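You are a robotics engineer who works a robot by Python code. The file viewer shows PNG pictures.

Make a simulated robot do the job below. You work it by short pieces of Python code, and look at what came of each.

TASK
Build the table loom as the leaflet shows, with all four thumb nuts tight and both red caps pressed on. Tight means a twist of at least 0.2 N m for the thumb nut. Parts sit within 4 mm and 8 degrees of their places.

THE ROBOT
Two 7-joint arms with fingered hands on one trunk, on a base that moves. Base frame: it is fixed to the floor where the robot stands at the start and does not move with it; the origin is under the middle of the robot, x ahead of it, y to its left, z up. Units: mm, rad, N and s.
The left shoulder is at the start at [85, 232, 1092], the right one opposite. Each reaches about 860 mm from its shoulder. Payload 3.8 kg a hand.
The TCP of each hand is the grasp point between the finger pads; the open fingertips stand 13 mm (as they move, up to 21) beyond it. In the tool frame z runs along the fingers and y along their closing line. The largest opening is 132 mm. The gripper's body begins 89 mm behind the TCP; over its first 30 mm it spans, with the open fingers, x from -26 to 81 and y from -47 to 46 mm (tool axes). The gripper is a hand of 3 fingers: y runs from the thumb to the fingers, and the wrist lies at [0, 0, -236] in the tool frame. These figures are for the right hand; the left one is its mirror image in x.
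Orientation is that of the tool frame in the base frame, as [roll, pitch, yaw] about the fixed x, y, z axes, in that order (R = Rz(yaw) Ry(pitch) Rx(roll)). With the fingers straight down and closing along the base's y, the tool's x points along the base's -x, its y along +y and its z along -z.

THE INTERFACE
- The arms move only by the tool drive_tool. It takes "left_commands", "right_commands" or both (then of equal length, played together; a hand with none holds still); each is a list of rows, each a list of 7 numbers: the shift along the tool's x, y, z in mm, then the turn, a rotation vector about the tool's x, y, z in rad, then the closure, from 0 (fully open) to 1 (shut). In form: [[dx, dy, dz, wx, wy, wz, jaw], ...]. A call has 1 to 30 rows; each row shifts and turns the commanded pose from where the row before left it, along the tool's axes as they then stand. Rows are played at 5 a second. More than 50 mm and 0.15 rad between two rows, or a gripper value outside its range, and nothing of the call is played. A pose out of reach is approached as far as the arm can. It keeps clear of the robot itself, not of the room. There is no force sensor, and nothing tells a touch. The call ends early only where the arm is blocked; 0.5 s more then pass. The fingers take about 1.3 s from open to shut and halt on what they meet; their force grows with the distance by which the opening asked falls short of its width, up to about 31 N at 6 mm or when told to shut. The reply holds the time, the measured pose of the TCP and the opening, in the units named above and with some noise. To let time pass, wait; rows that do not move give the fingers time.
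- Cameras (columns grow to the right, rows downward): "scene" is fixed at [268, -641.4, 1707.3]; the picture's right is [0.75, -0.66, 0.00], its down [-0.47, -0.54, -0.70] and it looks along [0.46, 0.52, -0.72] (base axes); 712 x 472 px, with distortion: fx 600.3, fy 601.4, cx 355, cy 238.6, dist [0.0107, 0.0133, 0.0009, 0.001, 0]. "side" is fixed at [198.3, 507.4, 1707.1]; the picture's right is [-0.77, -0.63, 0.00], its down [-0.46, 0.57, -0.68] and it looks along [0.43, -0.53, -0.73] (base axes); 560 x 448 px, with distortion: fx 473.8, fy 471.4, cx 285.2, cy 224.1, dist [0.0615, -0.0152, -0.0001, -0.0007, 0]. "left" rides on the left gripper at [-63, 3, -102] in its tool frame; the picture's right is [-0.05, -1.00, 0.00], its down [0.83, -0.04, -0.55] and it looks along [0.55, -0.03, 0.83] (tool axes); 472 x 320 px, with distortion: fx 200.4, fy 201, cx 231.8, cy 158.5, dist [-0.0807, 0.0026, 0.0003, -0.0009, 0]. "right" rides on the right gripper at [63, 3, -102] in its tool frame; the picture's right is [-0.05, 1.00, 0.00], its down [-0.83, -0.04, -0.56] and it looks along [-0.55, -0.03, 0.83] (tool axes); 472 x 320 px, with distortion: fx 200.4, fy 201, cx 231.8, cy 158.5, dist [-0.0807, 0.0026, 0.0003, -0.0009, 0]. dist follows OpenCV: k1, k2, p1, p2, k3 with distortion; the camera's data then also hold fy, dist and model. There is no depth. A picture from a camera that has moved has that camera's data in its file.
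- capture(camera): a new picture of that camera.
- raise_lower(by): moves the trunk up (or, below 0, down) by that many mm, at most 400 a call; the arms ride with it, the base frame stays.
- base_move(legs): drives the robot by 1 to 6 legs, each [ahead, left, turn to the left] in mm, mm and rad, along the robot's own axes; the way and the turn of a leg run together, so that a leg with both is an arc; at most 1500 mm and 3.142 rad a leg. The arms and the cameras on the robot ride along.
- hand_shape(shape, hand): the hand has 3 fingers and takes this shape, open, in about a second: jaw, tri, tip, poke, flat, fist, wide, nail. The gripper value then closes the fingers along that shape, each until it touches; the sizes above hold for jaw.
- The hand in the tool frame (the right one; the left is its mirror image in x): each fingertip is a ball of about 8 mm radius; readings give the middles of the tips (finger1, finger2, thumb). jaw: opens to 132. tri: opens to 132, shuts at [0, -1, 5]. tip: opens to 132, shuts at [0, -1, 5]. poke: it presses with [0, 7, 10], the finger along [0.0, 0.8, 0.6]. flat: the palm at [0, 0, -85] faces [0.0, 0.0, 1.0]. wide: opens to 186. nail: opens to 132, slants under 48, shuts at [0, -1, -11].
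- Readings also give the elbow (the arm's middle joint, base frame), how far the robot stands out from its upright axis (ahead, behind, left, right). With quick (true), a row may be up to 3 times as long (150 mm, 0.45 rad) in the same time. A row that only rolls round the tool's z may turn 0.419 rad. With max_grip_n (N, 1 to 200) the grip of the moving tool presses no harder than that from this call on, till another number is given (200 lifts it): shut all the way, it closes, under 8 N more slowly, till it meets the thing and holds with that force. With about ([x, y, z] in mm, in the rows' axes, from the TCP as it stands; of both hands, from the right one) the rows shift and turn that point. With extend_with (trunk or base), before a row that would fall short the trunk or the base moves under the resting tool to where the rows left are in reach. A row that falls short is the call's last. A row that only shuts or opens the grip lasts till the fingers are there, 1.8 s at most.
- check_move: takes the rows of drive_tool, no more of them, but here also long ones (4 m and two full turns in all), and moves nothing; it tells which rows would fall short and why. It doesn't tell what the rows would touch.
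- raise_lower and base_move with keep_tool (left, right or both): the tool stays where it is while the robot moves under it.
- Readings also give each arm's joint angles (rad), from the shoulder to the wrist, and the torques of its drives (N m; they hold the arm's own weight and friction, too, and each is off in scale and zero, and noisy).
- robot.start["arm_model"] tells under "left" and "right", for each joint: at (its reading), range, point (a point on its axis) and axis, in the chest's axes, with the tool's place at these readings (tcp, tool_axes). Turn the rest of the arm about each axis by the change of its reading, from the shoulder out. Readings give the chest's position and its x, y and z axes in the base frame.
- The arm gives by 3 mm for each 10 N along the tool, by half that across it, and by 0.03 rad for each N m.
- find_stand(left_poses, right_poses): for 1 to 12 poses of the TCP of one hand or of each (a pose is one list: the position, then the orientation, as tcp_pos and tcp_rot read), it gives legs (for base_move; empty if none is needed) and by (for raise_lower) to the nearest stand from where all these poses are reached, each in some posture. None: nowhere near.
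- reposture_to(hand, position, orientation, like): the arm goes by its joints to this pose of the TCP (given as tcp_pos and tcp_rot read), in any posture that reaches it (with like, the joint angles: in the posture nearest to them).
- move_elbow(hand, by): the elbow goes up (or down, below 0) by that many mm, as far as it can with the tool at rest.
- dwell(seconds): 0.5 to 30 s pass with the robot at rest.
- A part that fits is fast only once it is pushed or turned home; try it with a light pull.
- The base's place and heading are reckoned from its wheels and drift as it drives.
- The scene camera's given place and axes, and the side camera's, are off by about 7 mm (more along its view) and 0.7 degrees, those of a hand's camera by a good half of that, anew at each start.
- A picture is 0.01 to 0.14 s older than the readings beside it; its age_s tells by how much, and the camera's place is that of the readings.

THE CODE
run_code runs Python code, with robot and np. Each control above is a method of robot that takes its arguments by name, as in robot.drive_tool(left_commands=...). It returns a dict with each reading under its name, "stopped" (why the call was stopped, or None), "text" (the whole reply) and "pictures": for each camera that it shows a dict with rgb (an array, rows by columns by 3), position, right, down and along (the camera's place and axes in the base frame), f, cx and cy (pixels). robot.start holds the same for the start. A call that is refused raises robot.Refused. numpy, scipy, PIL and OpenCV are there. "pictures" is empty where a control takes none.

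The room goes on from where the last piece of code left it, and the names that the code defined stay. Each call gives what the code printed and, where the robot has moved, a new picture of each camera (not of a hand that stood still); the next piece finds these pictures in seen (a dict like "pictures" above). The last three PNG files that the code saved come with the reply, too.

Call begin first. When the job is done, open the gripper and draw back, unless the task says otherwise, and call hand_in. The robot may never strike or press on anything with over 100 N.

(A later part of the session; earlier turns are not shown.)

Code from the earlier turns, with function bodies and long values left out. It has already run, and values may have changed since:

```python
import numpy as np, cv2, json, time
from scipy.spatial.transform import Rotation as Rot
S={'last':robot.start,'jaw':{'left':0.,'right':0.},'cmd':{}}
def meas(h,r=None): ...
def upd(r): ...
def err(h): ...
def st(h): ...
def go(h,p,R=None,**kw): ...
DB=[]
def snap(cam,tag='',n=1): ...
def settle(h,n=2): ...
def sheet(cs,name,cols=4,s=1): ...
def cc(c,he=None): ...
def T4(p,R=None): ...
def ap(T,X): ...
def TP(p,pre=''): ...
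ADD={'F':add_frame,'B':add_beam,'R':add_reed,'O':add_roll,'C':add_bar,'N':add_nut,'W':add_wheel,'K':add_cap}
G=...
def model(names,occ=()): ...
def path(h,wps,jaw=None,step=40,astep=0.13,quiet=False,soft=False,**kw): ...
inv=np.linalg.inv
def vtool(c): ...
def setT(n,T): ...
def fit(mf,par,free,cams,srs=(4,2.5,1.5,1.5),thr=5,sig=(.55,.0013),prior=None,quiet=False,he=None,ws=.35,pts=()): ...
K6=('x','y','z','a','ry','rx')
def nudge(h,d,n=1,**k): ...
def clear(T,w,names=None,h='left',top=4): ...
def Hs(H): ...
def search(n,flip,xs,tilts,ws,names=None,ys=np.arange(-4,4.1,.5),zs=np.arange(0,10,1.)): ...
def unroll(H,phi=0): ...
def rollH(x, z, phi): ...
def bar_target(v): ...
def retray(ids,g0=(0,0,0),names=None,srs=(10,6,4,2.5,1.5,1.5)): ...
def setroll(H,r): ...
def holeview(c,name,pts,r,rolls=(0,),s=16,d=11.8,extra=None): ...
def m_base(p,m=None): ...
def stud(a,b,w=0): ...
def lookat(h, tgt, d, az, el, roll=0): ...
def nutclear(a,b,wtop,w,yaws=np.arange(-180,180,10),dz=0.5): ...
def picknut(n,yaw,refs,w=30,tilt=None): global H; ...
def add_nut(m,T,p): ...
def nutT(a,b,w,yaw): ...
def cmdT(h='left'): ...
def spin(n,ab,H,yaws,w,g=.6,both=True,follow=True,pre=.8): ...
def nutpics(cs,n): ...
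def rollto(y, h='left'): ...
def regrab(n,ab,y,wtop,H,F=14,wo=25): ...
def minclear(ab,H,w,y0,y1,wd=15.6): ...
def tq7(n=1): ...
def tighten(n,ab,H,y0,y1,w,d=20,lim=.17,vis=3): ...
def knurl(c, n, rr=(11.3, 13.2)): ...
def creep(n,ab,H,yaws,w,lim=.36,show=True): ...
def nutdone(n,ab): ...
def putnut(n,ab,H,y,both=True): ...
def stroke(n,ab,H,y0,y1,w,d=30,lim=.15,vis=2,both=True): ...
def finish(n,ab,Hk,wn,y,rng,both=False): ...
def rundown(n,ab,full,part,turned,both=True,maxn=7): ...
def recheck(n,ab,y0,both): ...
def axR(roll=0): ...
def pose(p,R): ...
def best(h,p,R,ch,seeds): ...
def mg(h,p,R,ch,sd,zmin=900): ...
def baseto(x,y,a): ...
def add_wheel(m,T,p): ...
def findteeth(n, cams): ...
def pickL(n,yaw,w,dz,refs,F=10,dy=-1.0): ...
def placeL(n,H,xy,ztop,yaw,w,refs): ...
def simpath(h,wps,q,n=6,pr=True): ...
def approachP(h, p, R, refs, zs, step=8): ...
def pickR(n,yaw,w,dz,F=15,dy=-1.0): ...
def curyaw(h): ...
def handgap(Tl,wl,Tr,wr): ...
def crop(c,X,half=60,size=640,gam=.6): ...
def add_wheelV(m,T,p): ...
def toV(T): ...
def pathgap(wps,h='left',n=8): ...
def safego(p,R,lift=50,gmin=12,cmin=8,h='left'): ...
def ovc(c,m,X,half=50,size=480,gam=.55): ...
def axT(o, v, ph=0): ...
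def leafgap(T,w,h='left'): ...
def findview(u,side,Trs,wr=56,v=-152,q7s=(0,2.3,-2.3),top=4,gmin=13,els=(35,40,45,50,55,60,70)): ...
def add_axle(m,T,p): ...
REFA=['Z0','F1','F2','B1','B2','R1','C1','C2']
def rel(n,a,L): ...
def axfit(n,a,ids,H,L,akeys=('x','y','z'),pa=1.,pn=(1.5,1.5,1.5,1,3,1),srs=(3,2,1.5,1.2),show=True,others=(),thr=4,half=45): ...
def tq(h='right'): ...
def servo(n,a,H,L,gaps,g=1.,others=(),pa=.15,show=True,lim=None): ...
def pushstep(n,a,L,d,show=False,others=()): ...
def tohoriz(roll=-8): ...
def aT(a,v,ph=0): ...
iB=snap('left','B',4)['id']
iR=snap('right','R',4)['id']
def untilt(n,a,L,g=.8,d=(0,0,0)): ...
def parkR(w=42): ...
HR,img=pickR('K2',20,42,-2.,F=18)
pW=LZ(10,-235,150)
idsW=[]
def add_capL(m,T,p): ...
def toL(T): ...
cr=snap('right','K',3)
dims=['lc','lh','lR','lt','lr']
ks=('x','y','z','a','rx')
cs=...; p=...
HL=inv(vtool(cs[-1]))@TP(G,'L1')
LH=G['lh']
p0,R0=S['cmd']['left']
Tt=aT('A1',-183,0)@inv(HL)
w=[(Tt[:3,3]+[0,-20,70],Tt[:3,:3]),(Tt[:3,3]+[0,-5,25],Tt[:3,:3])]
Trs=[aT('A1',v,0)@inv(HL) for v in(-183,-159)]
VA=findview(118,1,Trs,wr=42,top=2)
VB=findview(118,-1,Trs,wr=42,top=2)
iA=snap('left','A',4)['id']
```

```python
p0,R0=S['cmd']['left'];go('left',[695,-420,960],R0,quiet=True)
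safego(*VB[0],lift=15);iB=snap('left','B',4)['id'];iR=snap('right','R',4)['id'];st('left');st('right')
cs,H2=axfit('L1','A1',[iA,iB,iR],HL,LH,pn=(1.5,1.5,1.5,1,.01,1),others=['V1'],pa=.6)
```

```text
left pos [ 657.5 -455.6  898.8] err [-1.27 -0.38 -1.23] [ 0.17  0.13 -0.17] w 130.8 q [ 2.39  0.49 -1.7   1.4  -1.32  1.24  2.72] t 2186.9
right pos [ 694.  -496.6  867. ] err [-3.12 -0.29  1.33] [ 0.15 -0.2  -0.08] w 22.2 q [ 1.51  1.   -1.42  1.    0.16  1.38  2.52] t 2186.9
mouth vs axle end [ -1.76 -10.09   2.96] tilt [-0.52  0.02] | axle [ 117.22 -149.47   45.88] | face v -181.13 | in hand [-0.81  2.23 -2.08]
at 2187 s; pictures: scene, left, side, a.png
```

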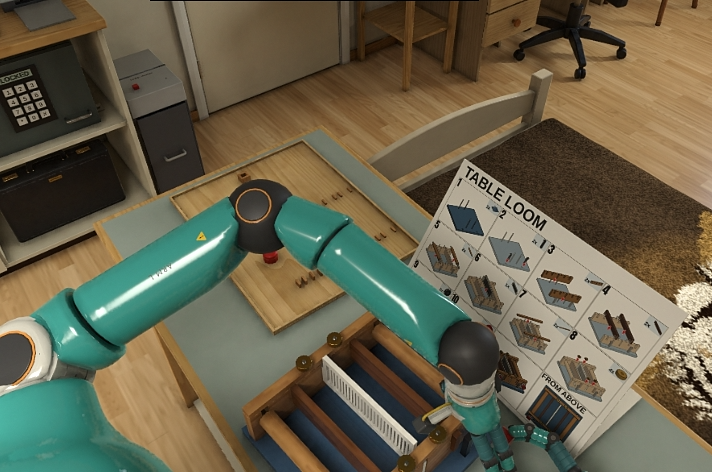

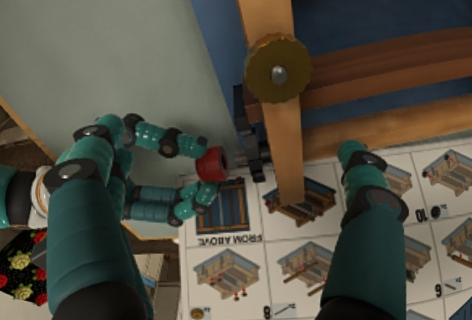

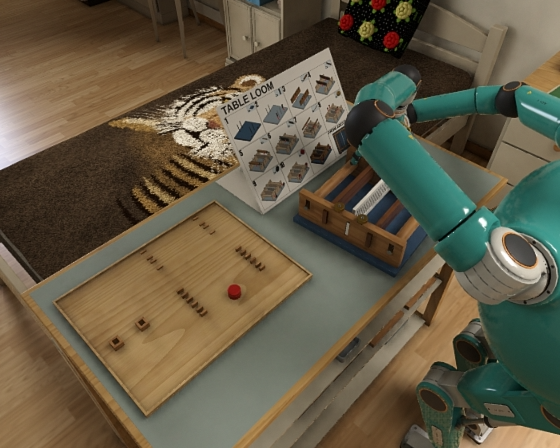

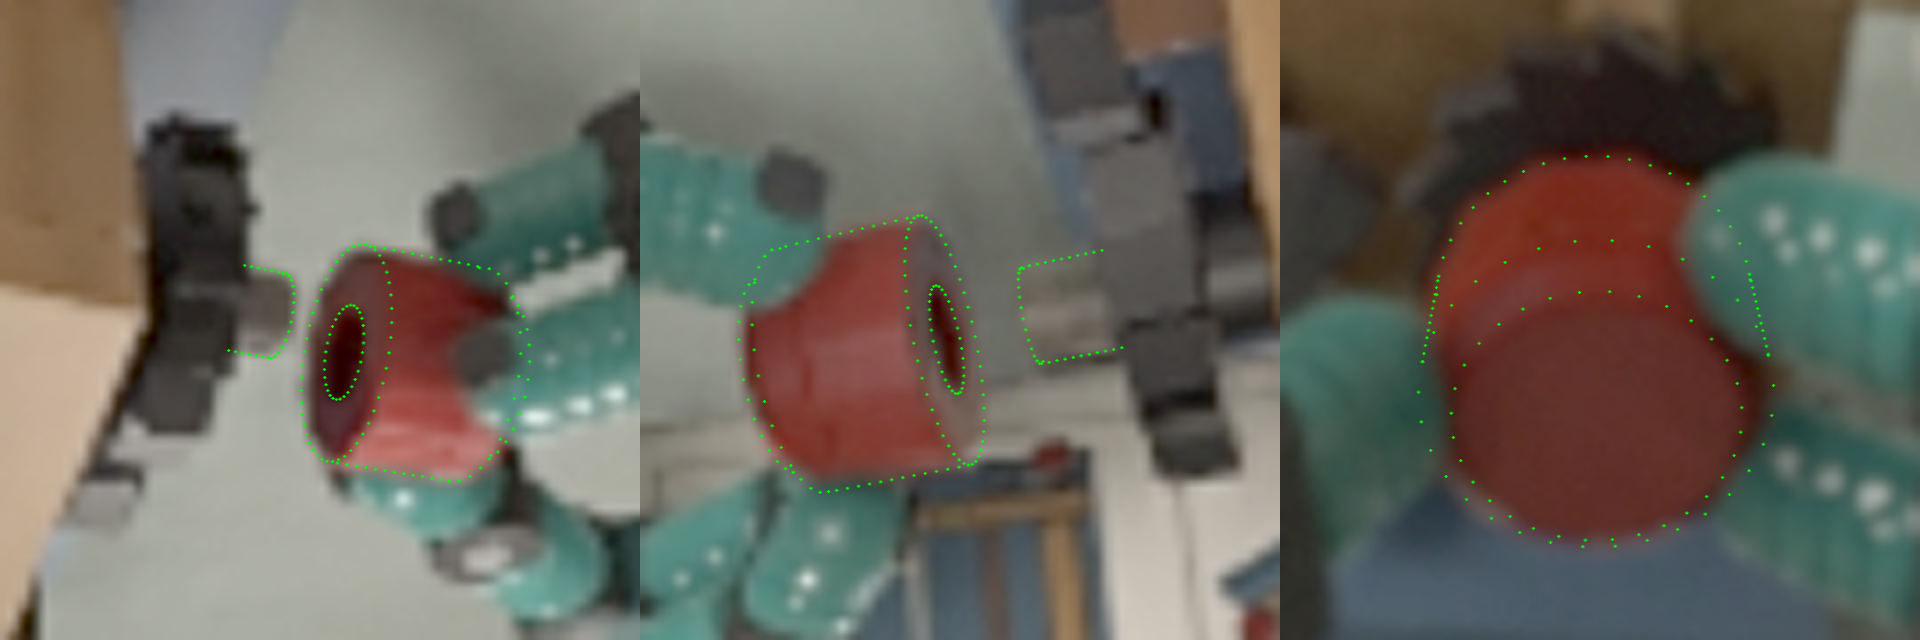

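```python
HL=H2
cs,H2=servo('L1','A1',HL,LH,[-7.5],g=1.,others=['V1'],pa=.1,show=False)
cs,H2=servo('L1','A1',HL,LH,[-5,-2.2],g=.7,others=['V1'],pa=.1)
```

```text
-7.5 tq [16.69  6.45  4.69 -0.5 ] mouth vs axle end [ 0.05 -7.14 -0.68] tilt [-0.51  0.13] | axle [ 117.21 -149.47   45.88] | face v -178.18 | in hand [-1.02  2.11 -2.14]
-5 tq [16.56  6.16  4.89 -0.52] mouth vs axle end [ 0.32 -4.88  0.84] tilt [-0.5   0.17] | axle [ 117.21 -149.47   45.88] | face v -175.93 | in hand [-1.05  2.24 -1.82]
-2.2 tq [16.92  5.81  4.81 -0.24] mouth vs axle end [ 0.14 -1.97  0.82] tilt [-0.43  0.08] | axle [ 117.21 -149.48   45.88] | face v -173.03 | in hand [-0.77  2.16 -2.28]
at 2190 s; pictures: scene, right, side, a.png
```

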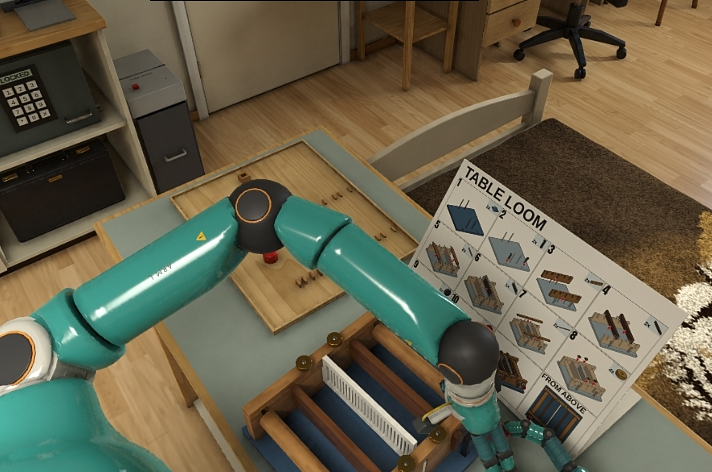

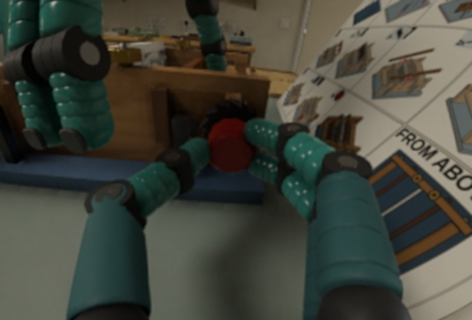

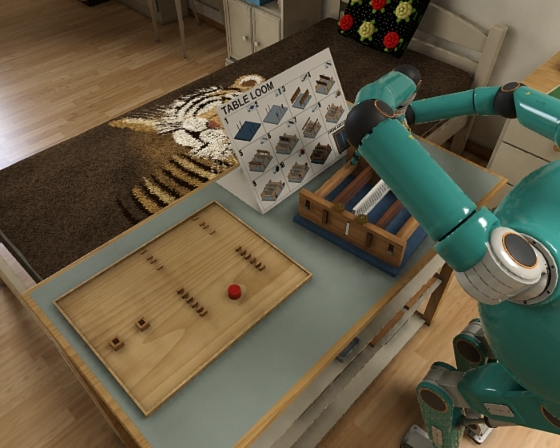

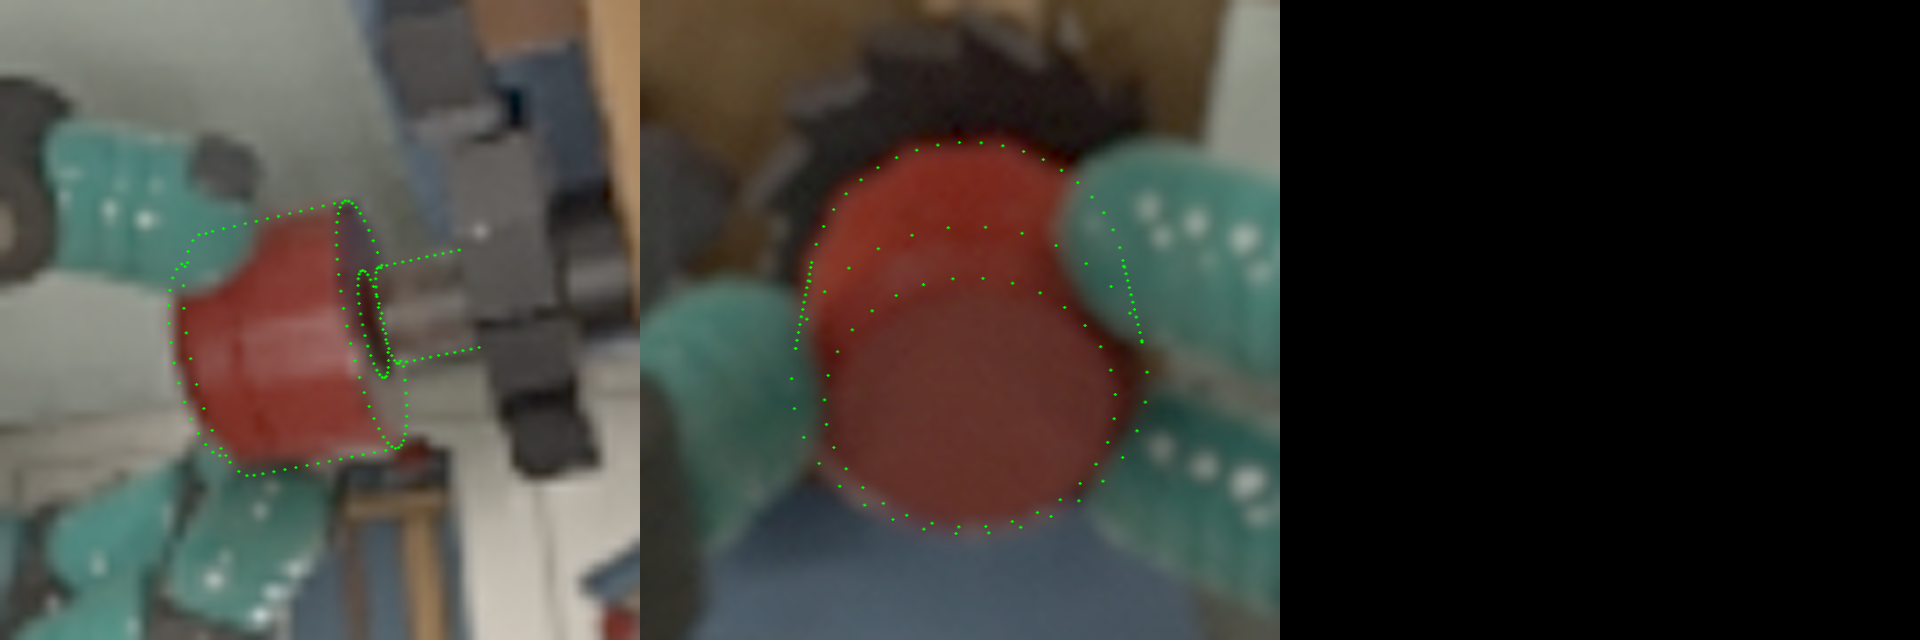

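```python
cs,H2=servo('L1','A1',HL,LH,[1.2],g=.9,others=['V1'],pa=.1,lim=1.2)
```

```text
1.2 tq [16.54  6.25  4.94 -0.27] mouth vs axle end [ 0.23  0.77 -0.62] tilt [-0.63  0.11] | axle [ 117.21 -149.48   45.89] | face v -170.29 | in hand [-0.98  2.1  -2.83]
at 2191 s; pictures: scene, right, side, a.png
```

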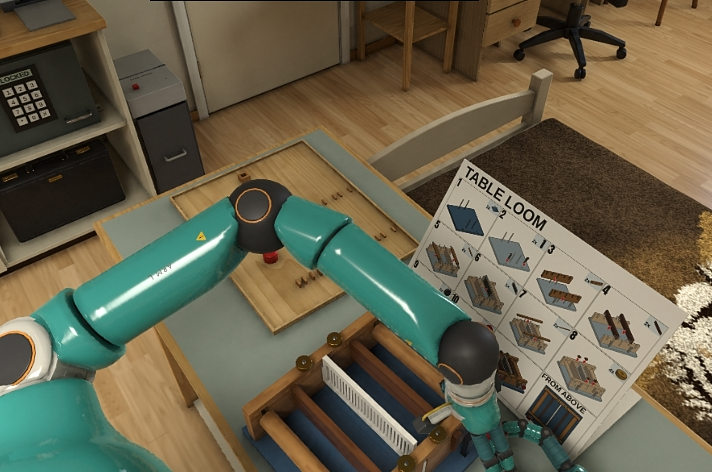

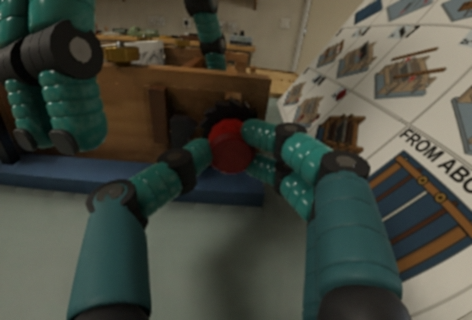

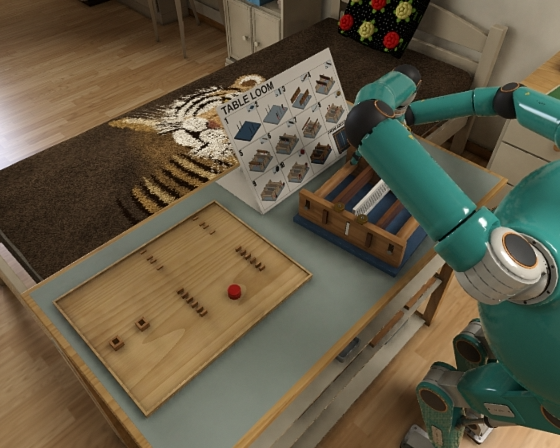

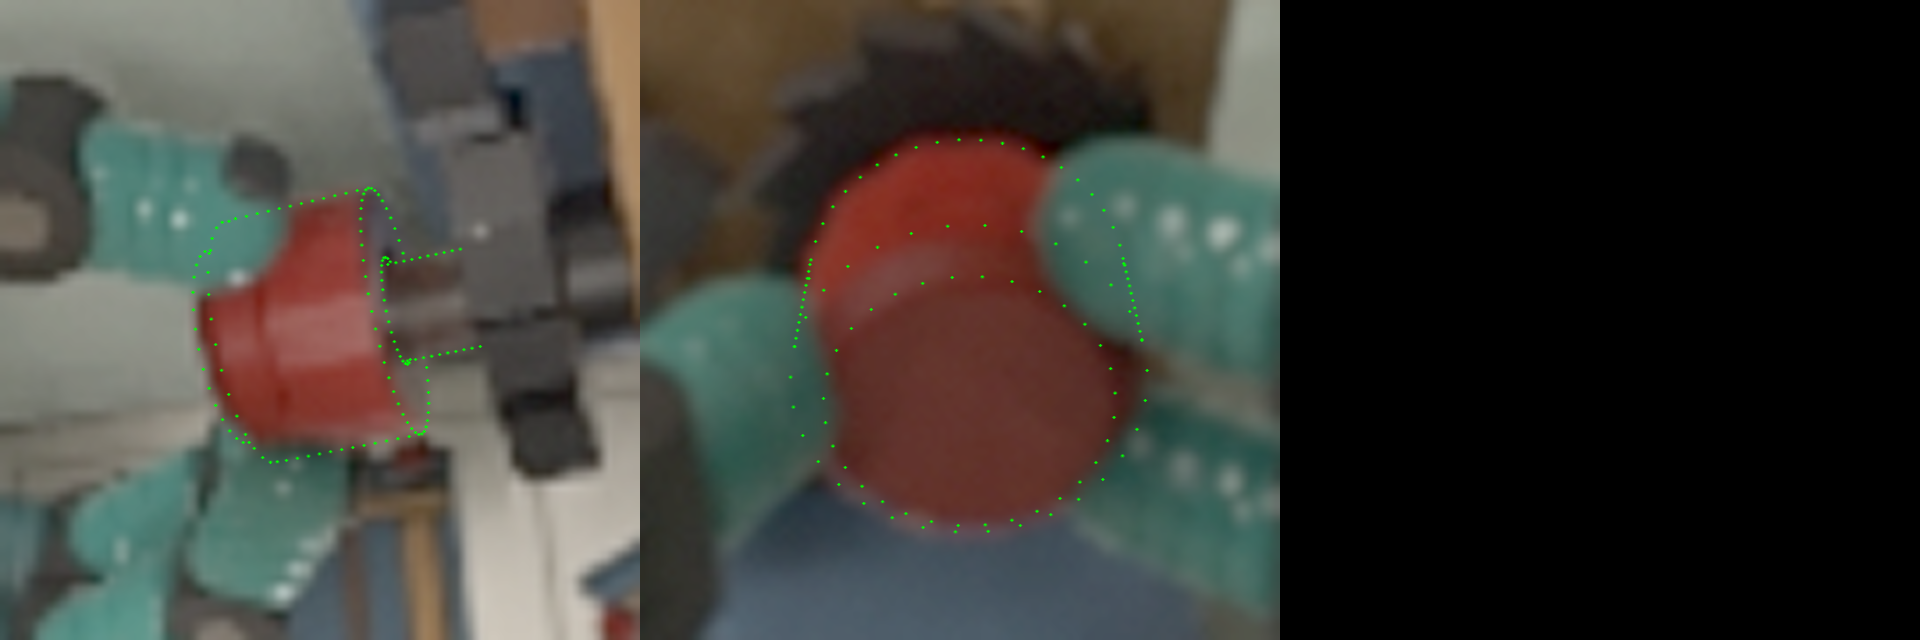

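```python
cs,H2=servo('L1','A1',HL,LH,[3.2,5.5],g=.6,others=['V1'],pa=.1,lim=1.2);print((cs[0]['position']-cc(DB[cs[0]['id']])['position']).round(1),err('right')[0])
```

```text
3.2 tq [16.32  5.19  4.73 -0.29] mouth vs axle end [ 0.44  2.02 -0.02] tilt [-0.57  0.15] | axle [ 117.22 -149.48   45.89] | face v -169.04 | in hand [-0.65  2.42 -3.42]
5.5 tq [16.33  5.53  4.76 -0.25] mouth vs axle end [ 0.7   4.76 -2.53] tilt [-0.6   0.34] | axle [ 117.21 -149.48   45.88] | face v -166.29 | in hand [-0.85  2.44 -2.8 ]
[ 0.8 -0.2 -0.3] [ 0.04 -0.5   1.66]
at 2194 s; pictures: scene, right, side, a.png
```

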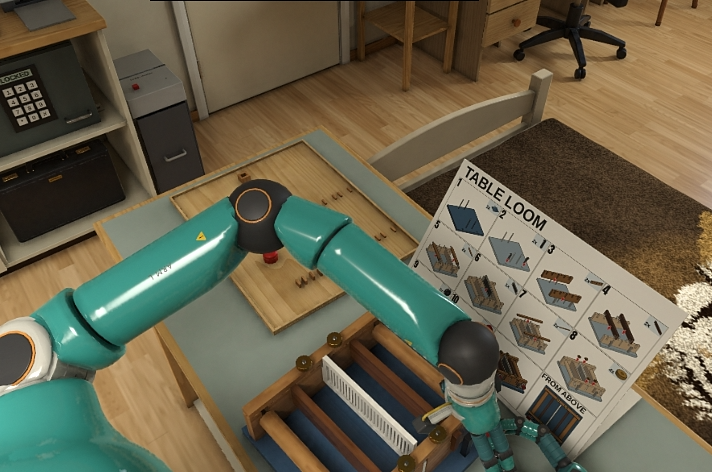

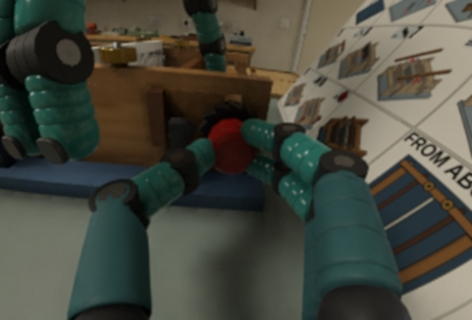

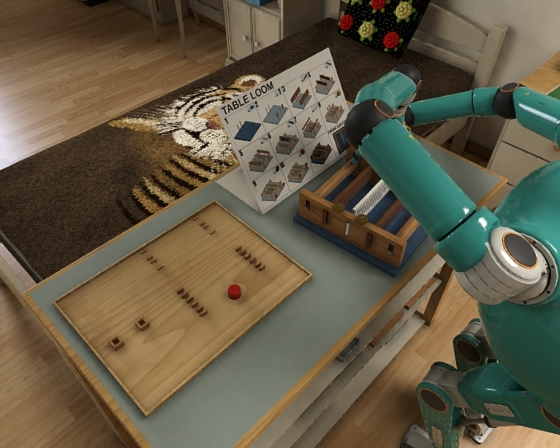

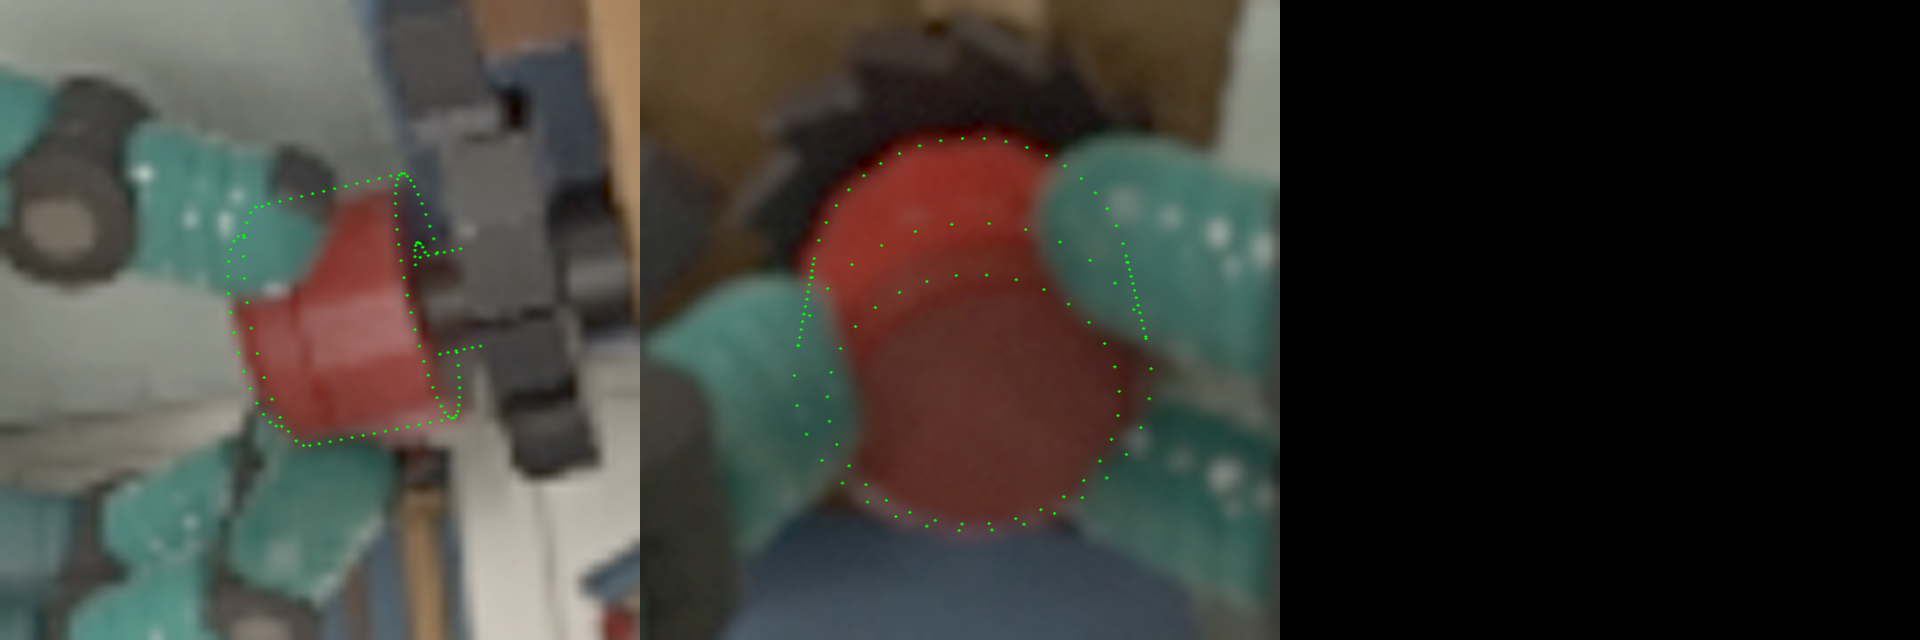

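```python
settle('right',1);print(S['last']['right_fingertips'],S['last']['right_gripper_width'],tq())
cl,cr=snap('left','',1),snap('right','',1)
X=TP(G,'A1')[:3,3]-[0,8,0]
sheet([crop(cc(DB[iR]),X-[0,14,0],45),crop(cc(cr),X,45),crop(cc(cl),X,45)],'a.png',3)
```

```text
[[12.0, 14.6, 3.9], [-12.0, 16.7, 5.5], [0.2, -15.3, 1.8]] 19.2 [16.09  5.34  4.55 -0.22  0.53  0.12 -0.1 ]
at 2194 s; pictures: scene, side, a.png
```

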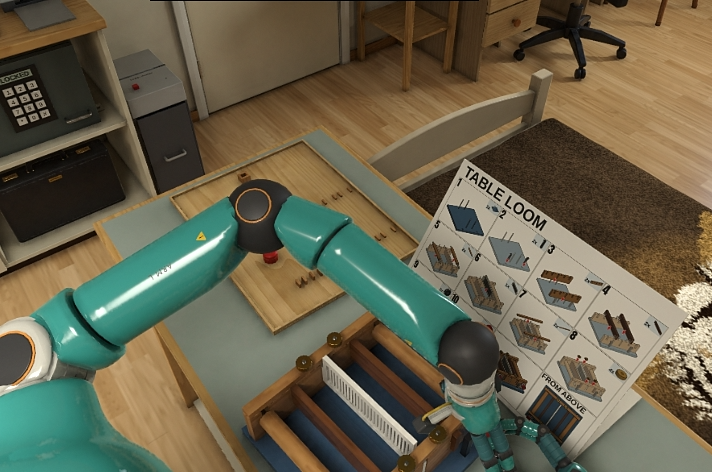

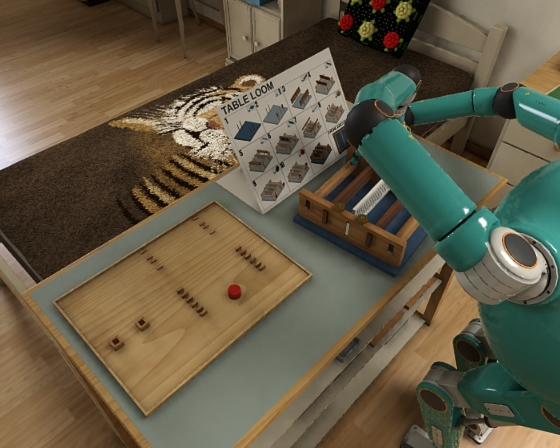

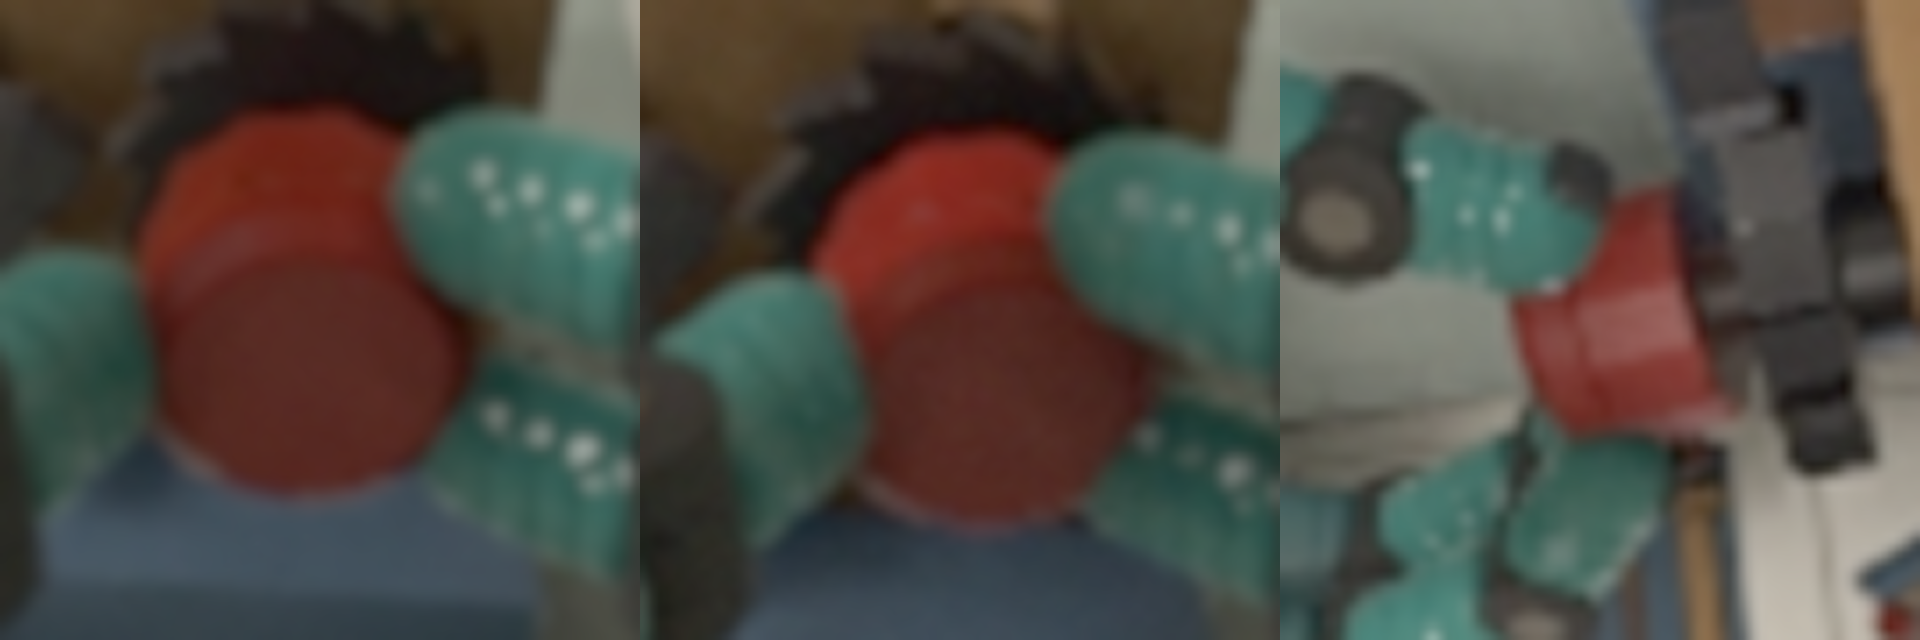

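```python
upd(robot.dwell(seconds=1.0));print(S['last']['right_fingertips'],S['last']['right_gripper_width'],tq())
cl,cr=snap('left','',4),snap('right','',4)
L=[d for d in DB[iB:] if d['cam']=='left'];print([(d['id'],d['tag']) for d in L])
sheet([crop(cc(d),X,32,size=480) for d in L[-8:]],'a.png',4)
Rr=[d for d in DB[iB:] if d['cam']=='right']
sheet([cv2.resize((255*(d['rgb'][105:190,188:273]/255.)**.6).astype(np.uint8),(480,480),interpolation=cv2.INTER_CUBIC) for d in Rr[-8:]],'b.png',4)
```

```text
[[12.0, 14.6, 3.9], [-12.0, 16.7, 5.5], [0.2, -14.8, 3.2]] 18.6 [16.16  5.36  4.42 -0.06  0.48  0.21 -0.07]
[(1280, 'B'), (1282, 'B'), (1284, 'B'), (1286, 'B'), (1288, 'B'), (1290, 'B'), (1292, 'B'), (1294, ''), (1296, '')]
at 2195 s; pictures: scene, side, a.png, b.png
```

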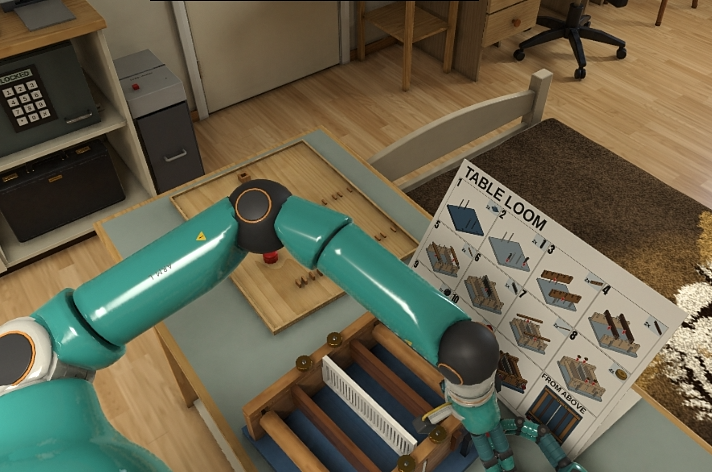

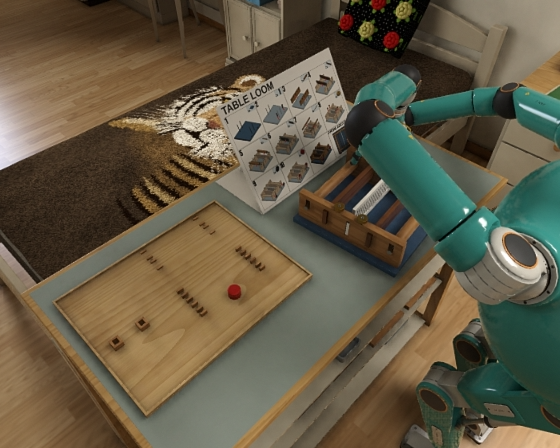

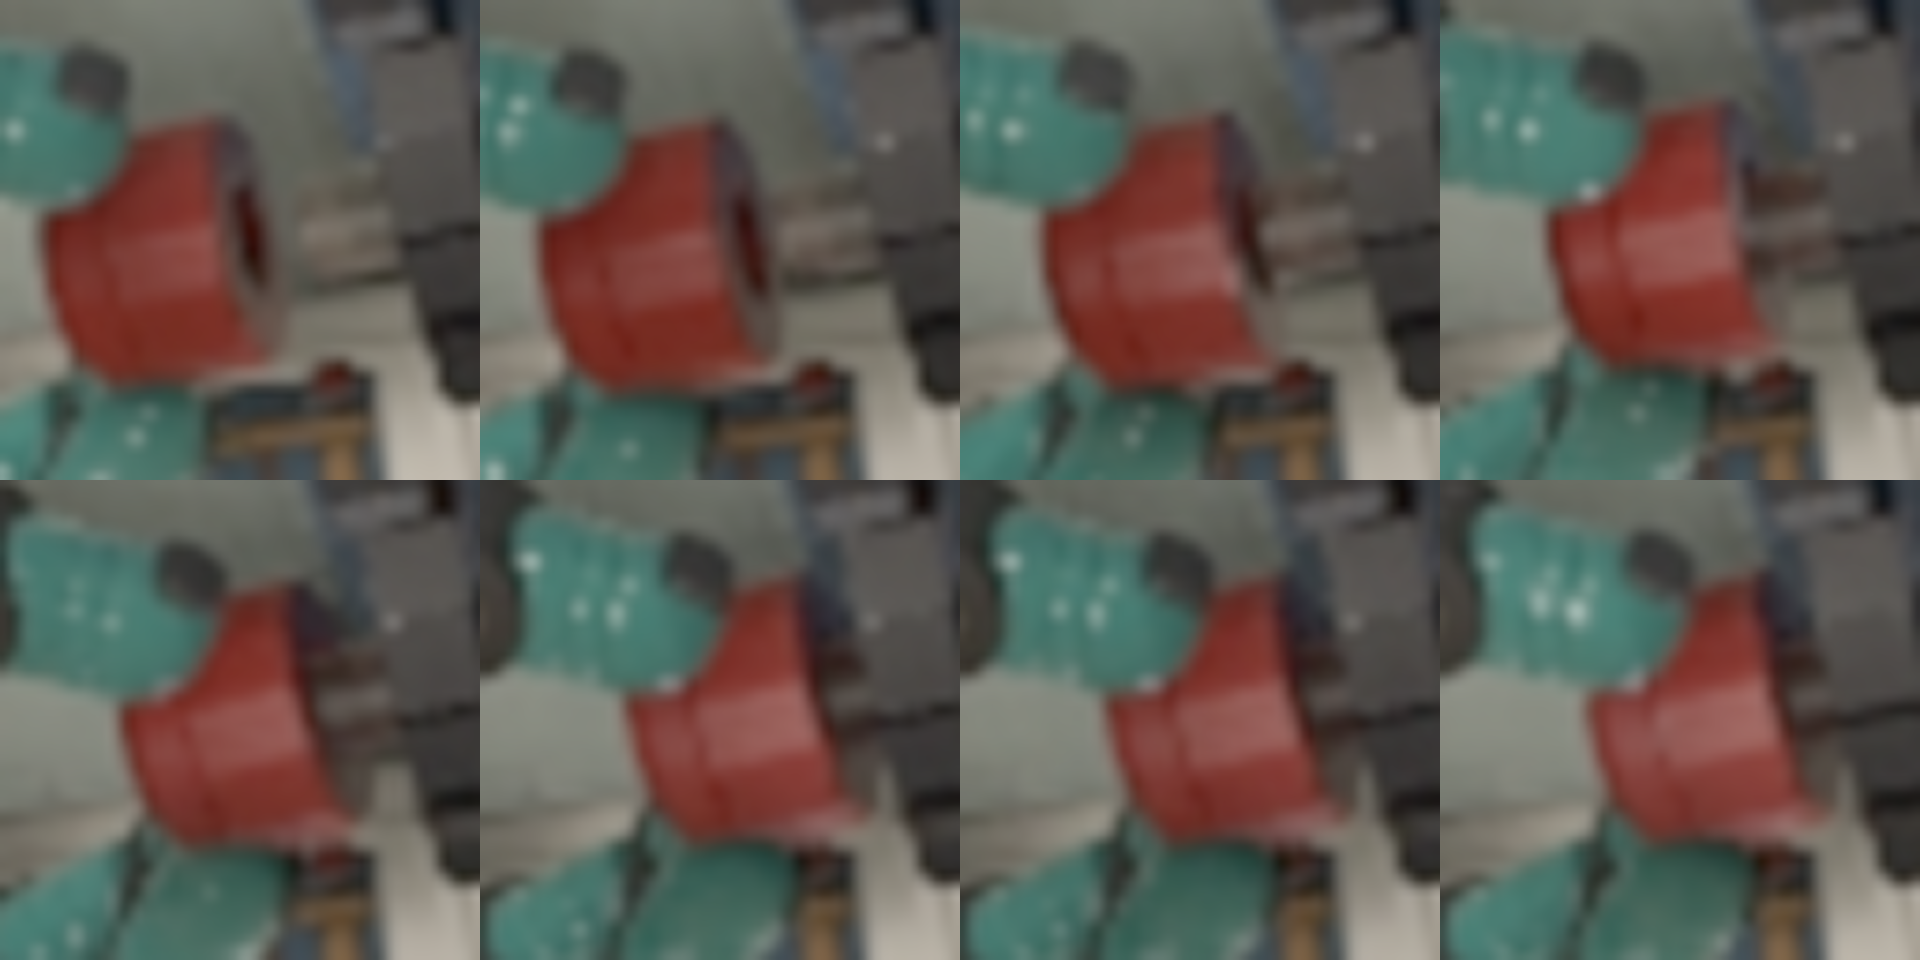

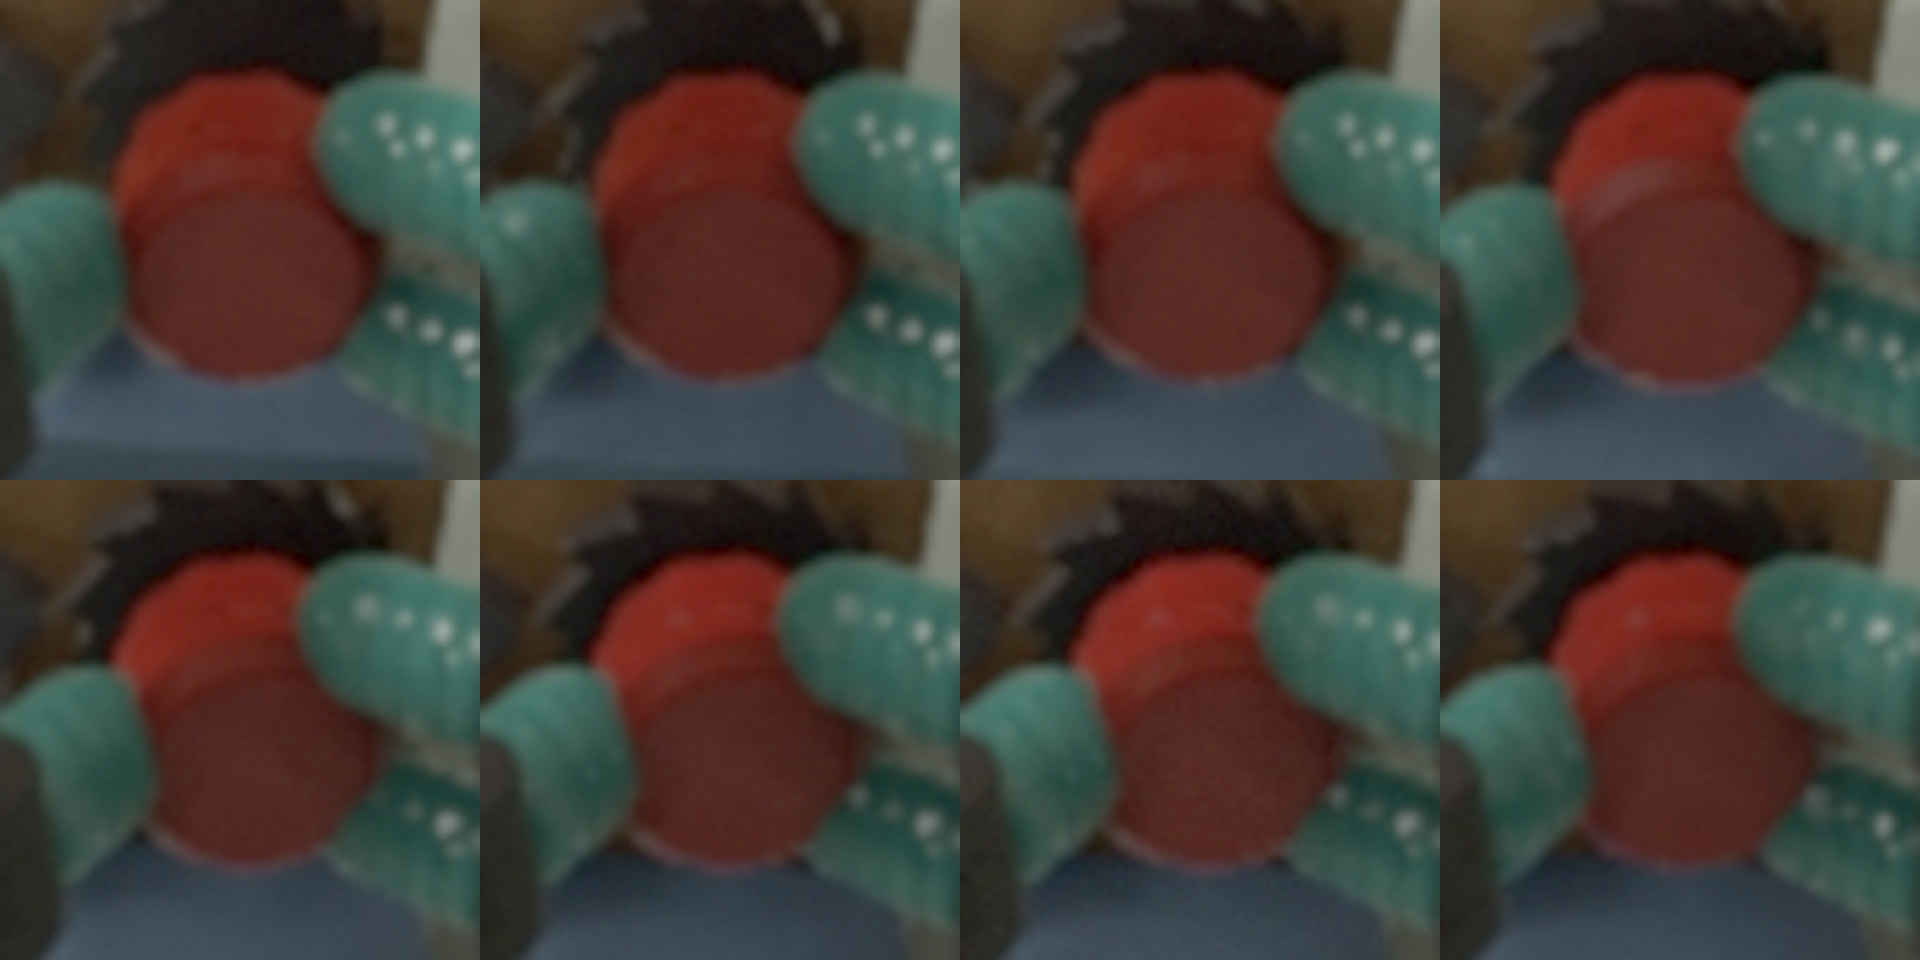

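```python
def capstep(n,a,d,show=False,others=(),cam=True):
    if np.linalg.norm(d)>0: nudge('right',TP(G,a)[:3,:3]@np.array(d,float),max(1,int(np.ceil(abs(d[1])/2.5))))
    settle('right',2)
    ids=([snap('left','B',3)['id']] if cam else [])+[snap('right','R',2)['id']]
    cs=[{**cc(DB[i]),'sig':(1.5,.003)} for i in ids];occ=['N3','N4','P1','P2']+list(others)
    _,cs=fit(model(REFA,occ+[n]),G,[],cs,srs=(4,2.5,1.5),quiet=True)
    Z=inv(TP(G,'Z0'));T=vtool(cs[-1]);v0=ap(Z,TP(G,n)[:3,3])[1]
    best=None
    for dv in(0,d[1]):
        setT(n,aT(a,v0+dv));pr={n+'x':.25,n+'y':2.5,n+'z':.25}
        p,c2=fit(model(REFA+[n],occ),G,list(pr),[{**c,'sig':(.3,.001)} for c in cs[:1]],srs=(2.5,1.5,1.2),prior=pr,thr=4,quiet=True);p.pop('_dx')
        v=ap(Z,TP(p,n)[:3,3])[1]
        if best is None or abs(v-v0-dv)<best[0]: best=(abs(v-v0-dv),p,v)
    G.update(best[1])
    print('top v %.2f  tool v %.2f'%(best[2],ap(Z@T,[0,0,0])[1]),'tq',tq()[:4],'lag',err('right')[0].round(1),'loom shift',-(cs[0]['position']-cc(DB[ids[0]])['position']).round(1),'w',S['last']['right_gripper_width'])
    if show: sheet([ovc(c,model([n],REFA+occ)(G),TP(G,a)[:3,3],half=40,size=640) for c in cs],'a.png',2)
    return cs
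setT('L1',aT('A1',-166.3))
capstep('L1','A1',[0,2,0],others=['V1']);capstep('L1','A1',[0,2,0],True,others=['V1']);
```

```text
top v -163.94  tool v -160.46 tq [16.47  5.08  4.42  0.07] lag [-0.4  0.2  1.4] loom shift [-0.9  0.3  0.3] w 18.6
top v -162.23  tool v -157.42 tq [15.56  6.11  4.31  0.21] lag [-0.3  0.9  1.3] loom shift [-0.8  0.2  0.3] w 18.2
at 2197 s; pictures: scene, right, side, a.png
```

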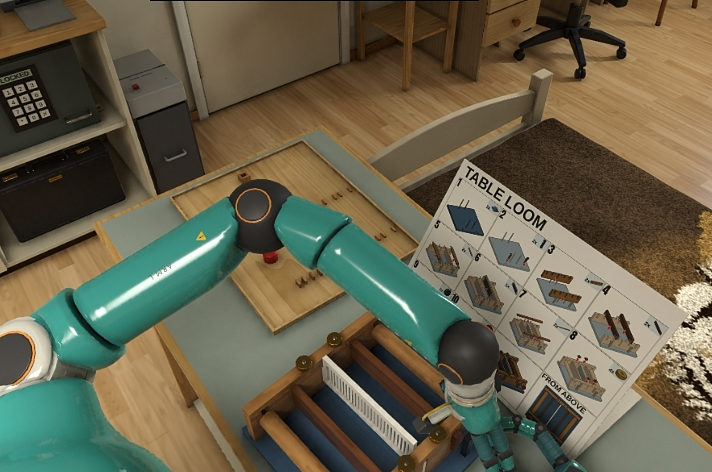

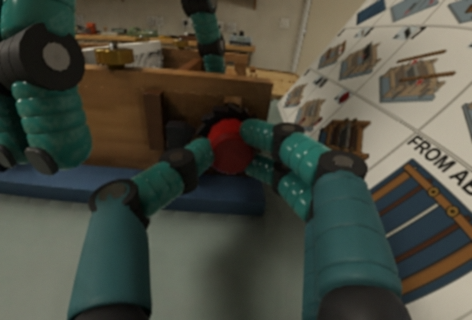

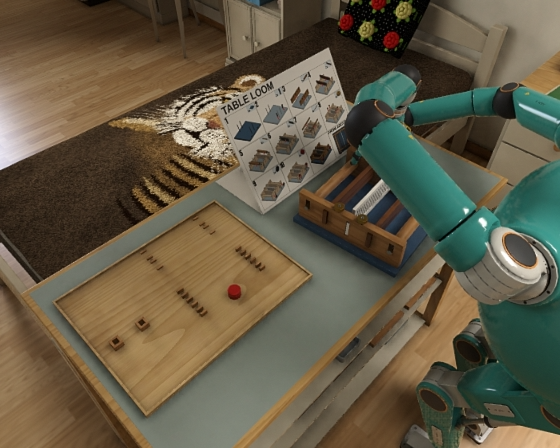

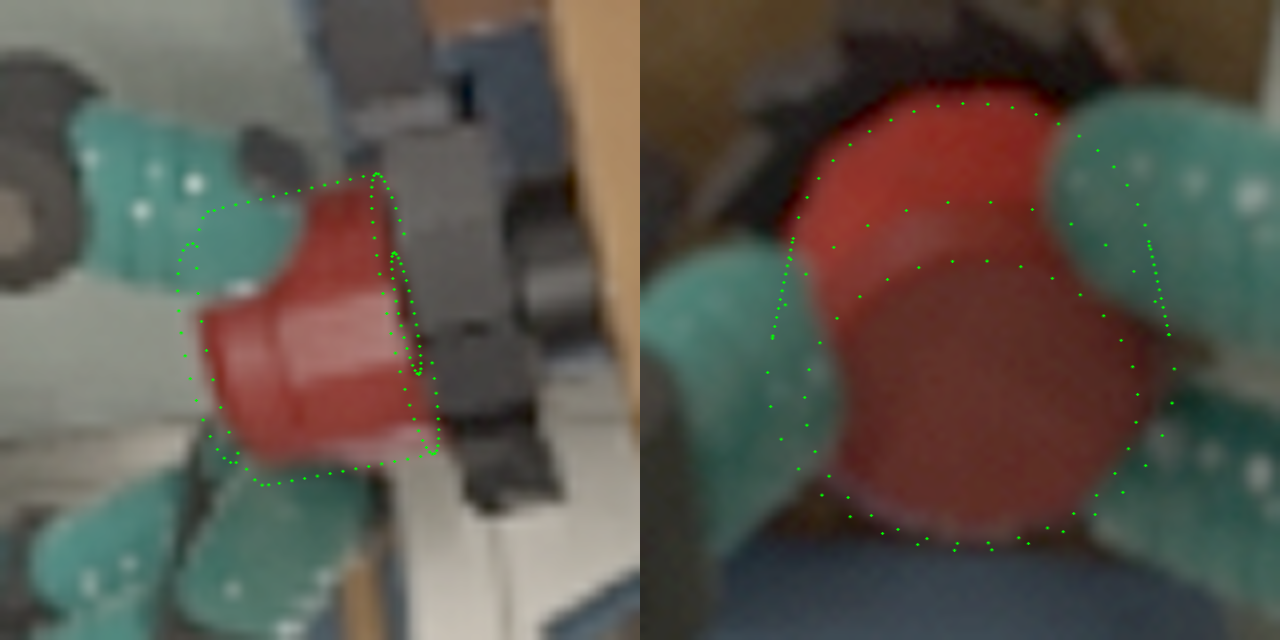

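```python
setT('L1',aT('A1',-160.4))
capstep('L1','A1',[0,1.5,0],others=['V1']);capstep('L1','A1',[0,1.5,0],True,others=['V1']);
```

```text
top v -161.31  tool v -157.62 tq [16.44  4.57  4.57  0.51] lag [ 0.1 -0.7  1.3] loom shift [-0.8  0.3  0.4] w 18.2
top v -162.01  tool v -158.37 tq [16.8   3.17  4.66  1.01] lag [ 0.2 -2.1  1.3] loom shift [-0.9  0.   0.7] w 18.2
at 2199 s; pictures: scene, side, a.png
```

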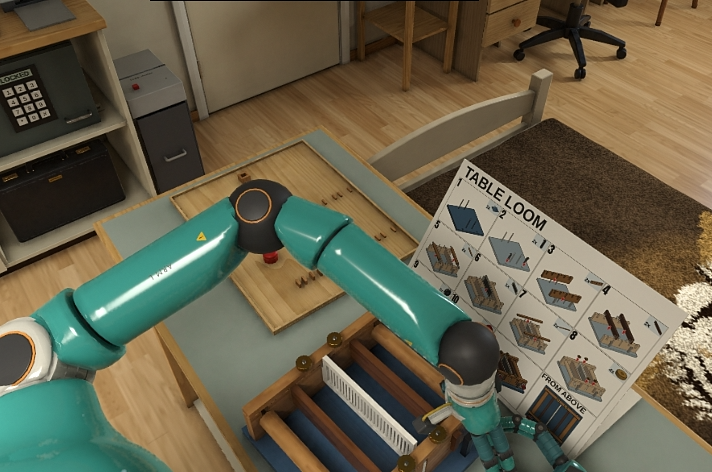

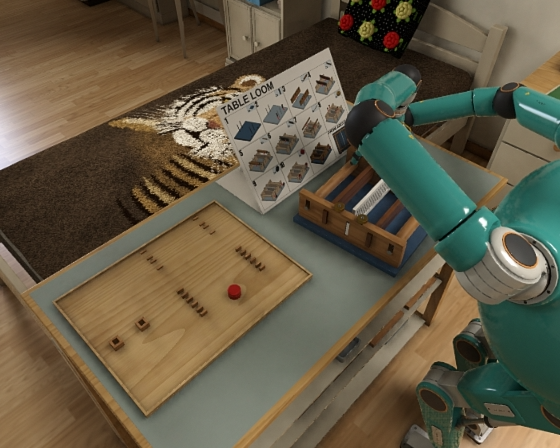

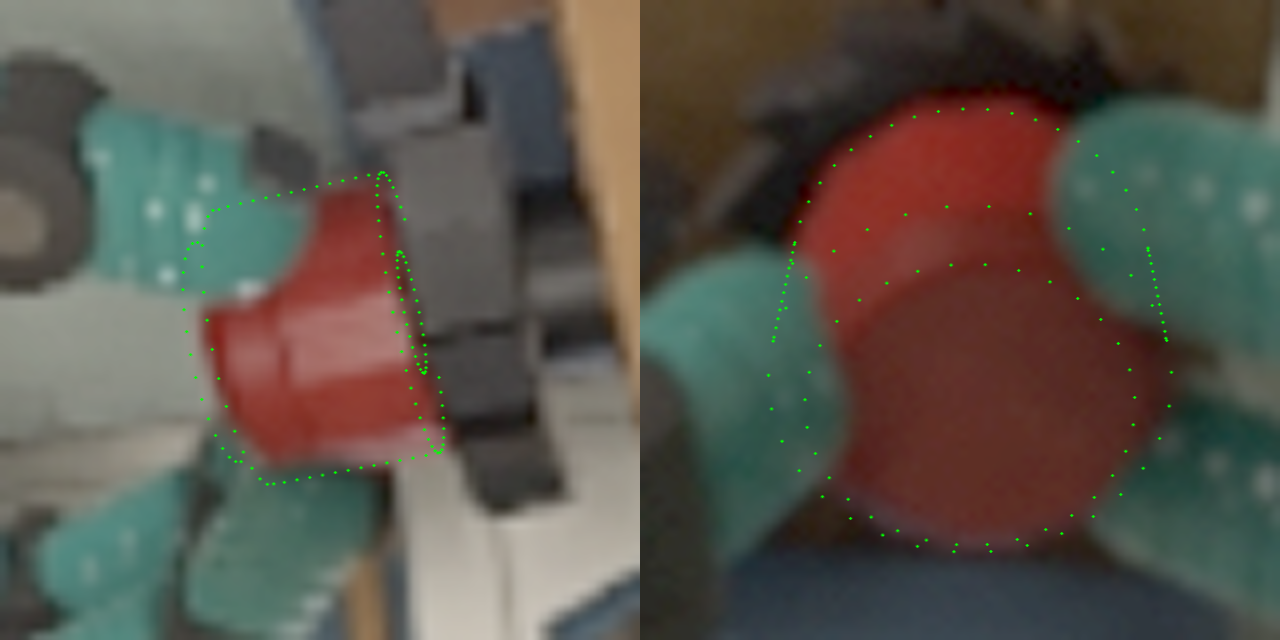

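```python
ims=[crop(cc(snap('left','',3)),TP(G,'A1')[:3,3],40,size=480)]
for d in(-3,-2,-1.5):
    nudge('right',TP(G,'A1')[:3,:3]@np.array([0,d,0]),1);settle('right',2);print(d,tq()[:4],err('right')[0].round(1),meas('right')[0])
    ims.append(crop(cc(snap('left','',3)),TP(G,'A1')[:3,3],40,size=480))
sheet(ims,'a.png',4)
```

```text
-3 [15.    5.11  3.31 -0.3 ] [-0.2  0.6  1.2] [ 697.6 -475.2  863.4]
-2 [14.88  6.35  3.73 -0.7 ] [-0.6  2.6  2.3] [ 697.2 -475.2  864.5]
-1.5 [14.45  7.01  3.45 -0.49] [-1.8  2.7  2.4] [ 696.1 -476.6  864.6]
at 2202 s; pictures: scene, side, a.png
```

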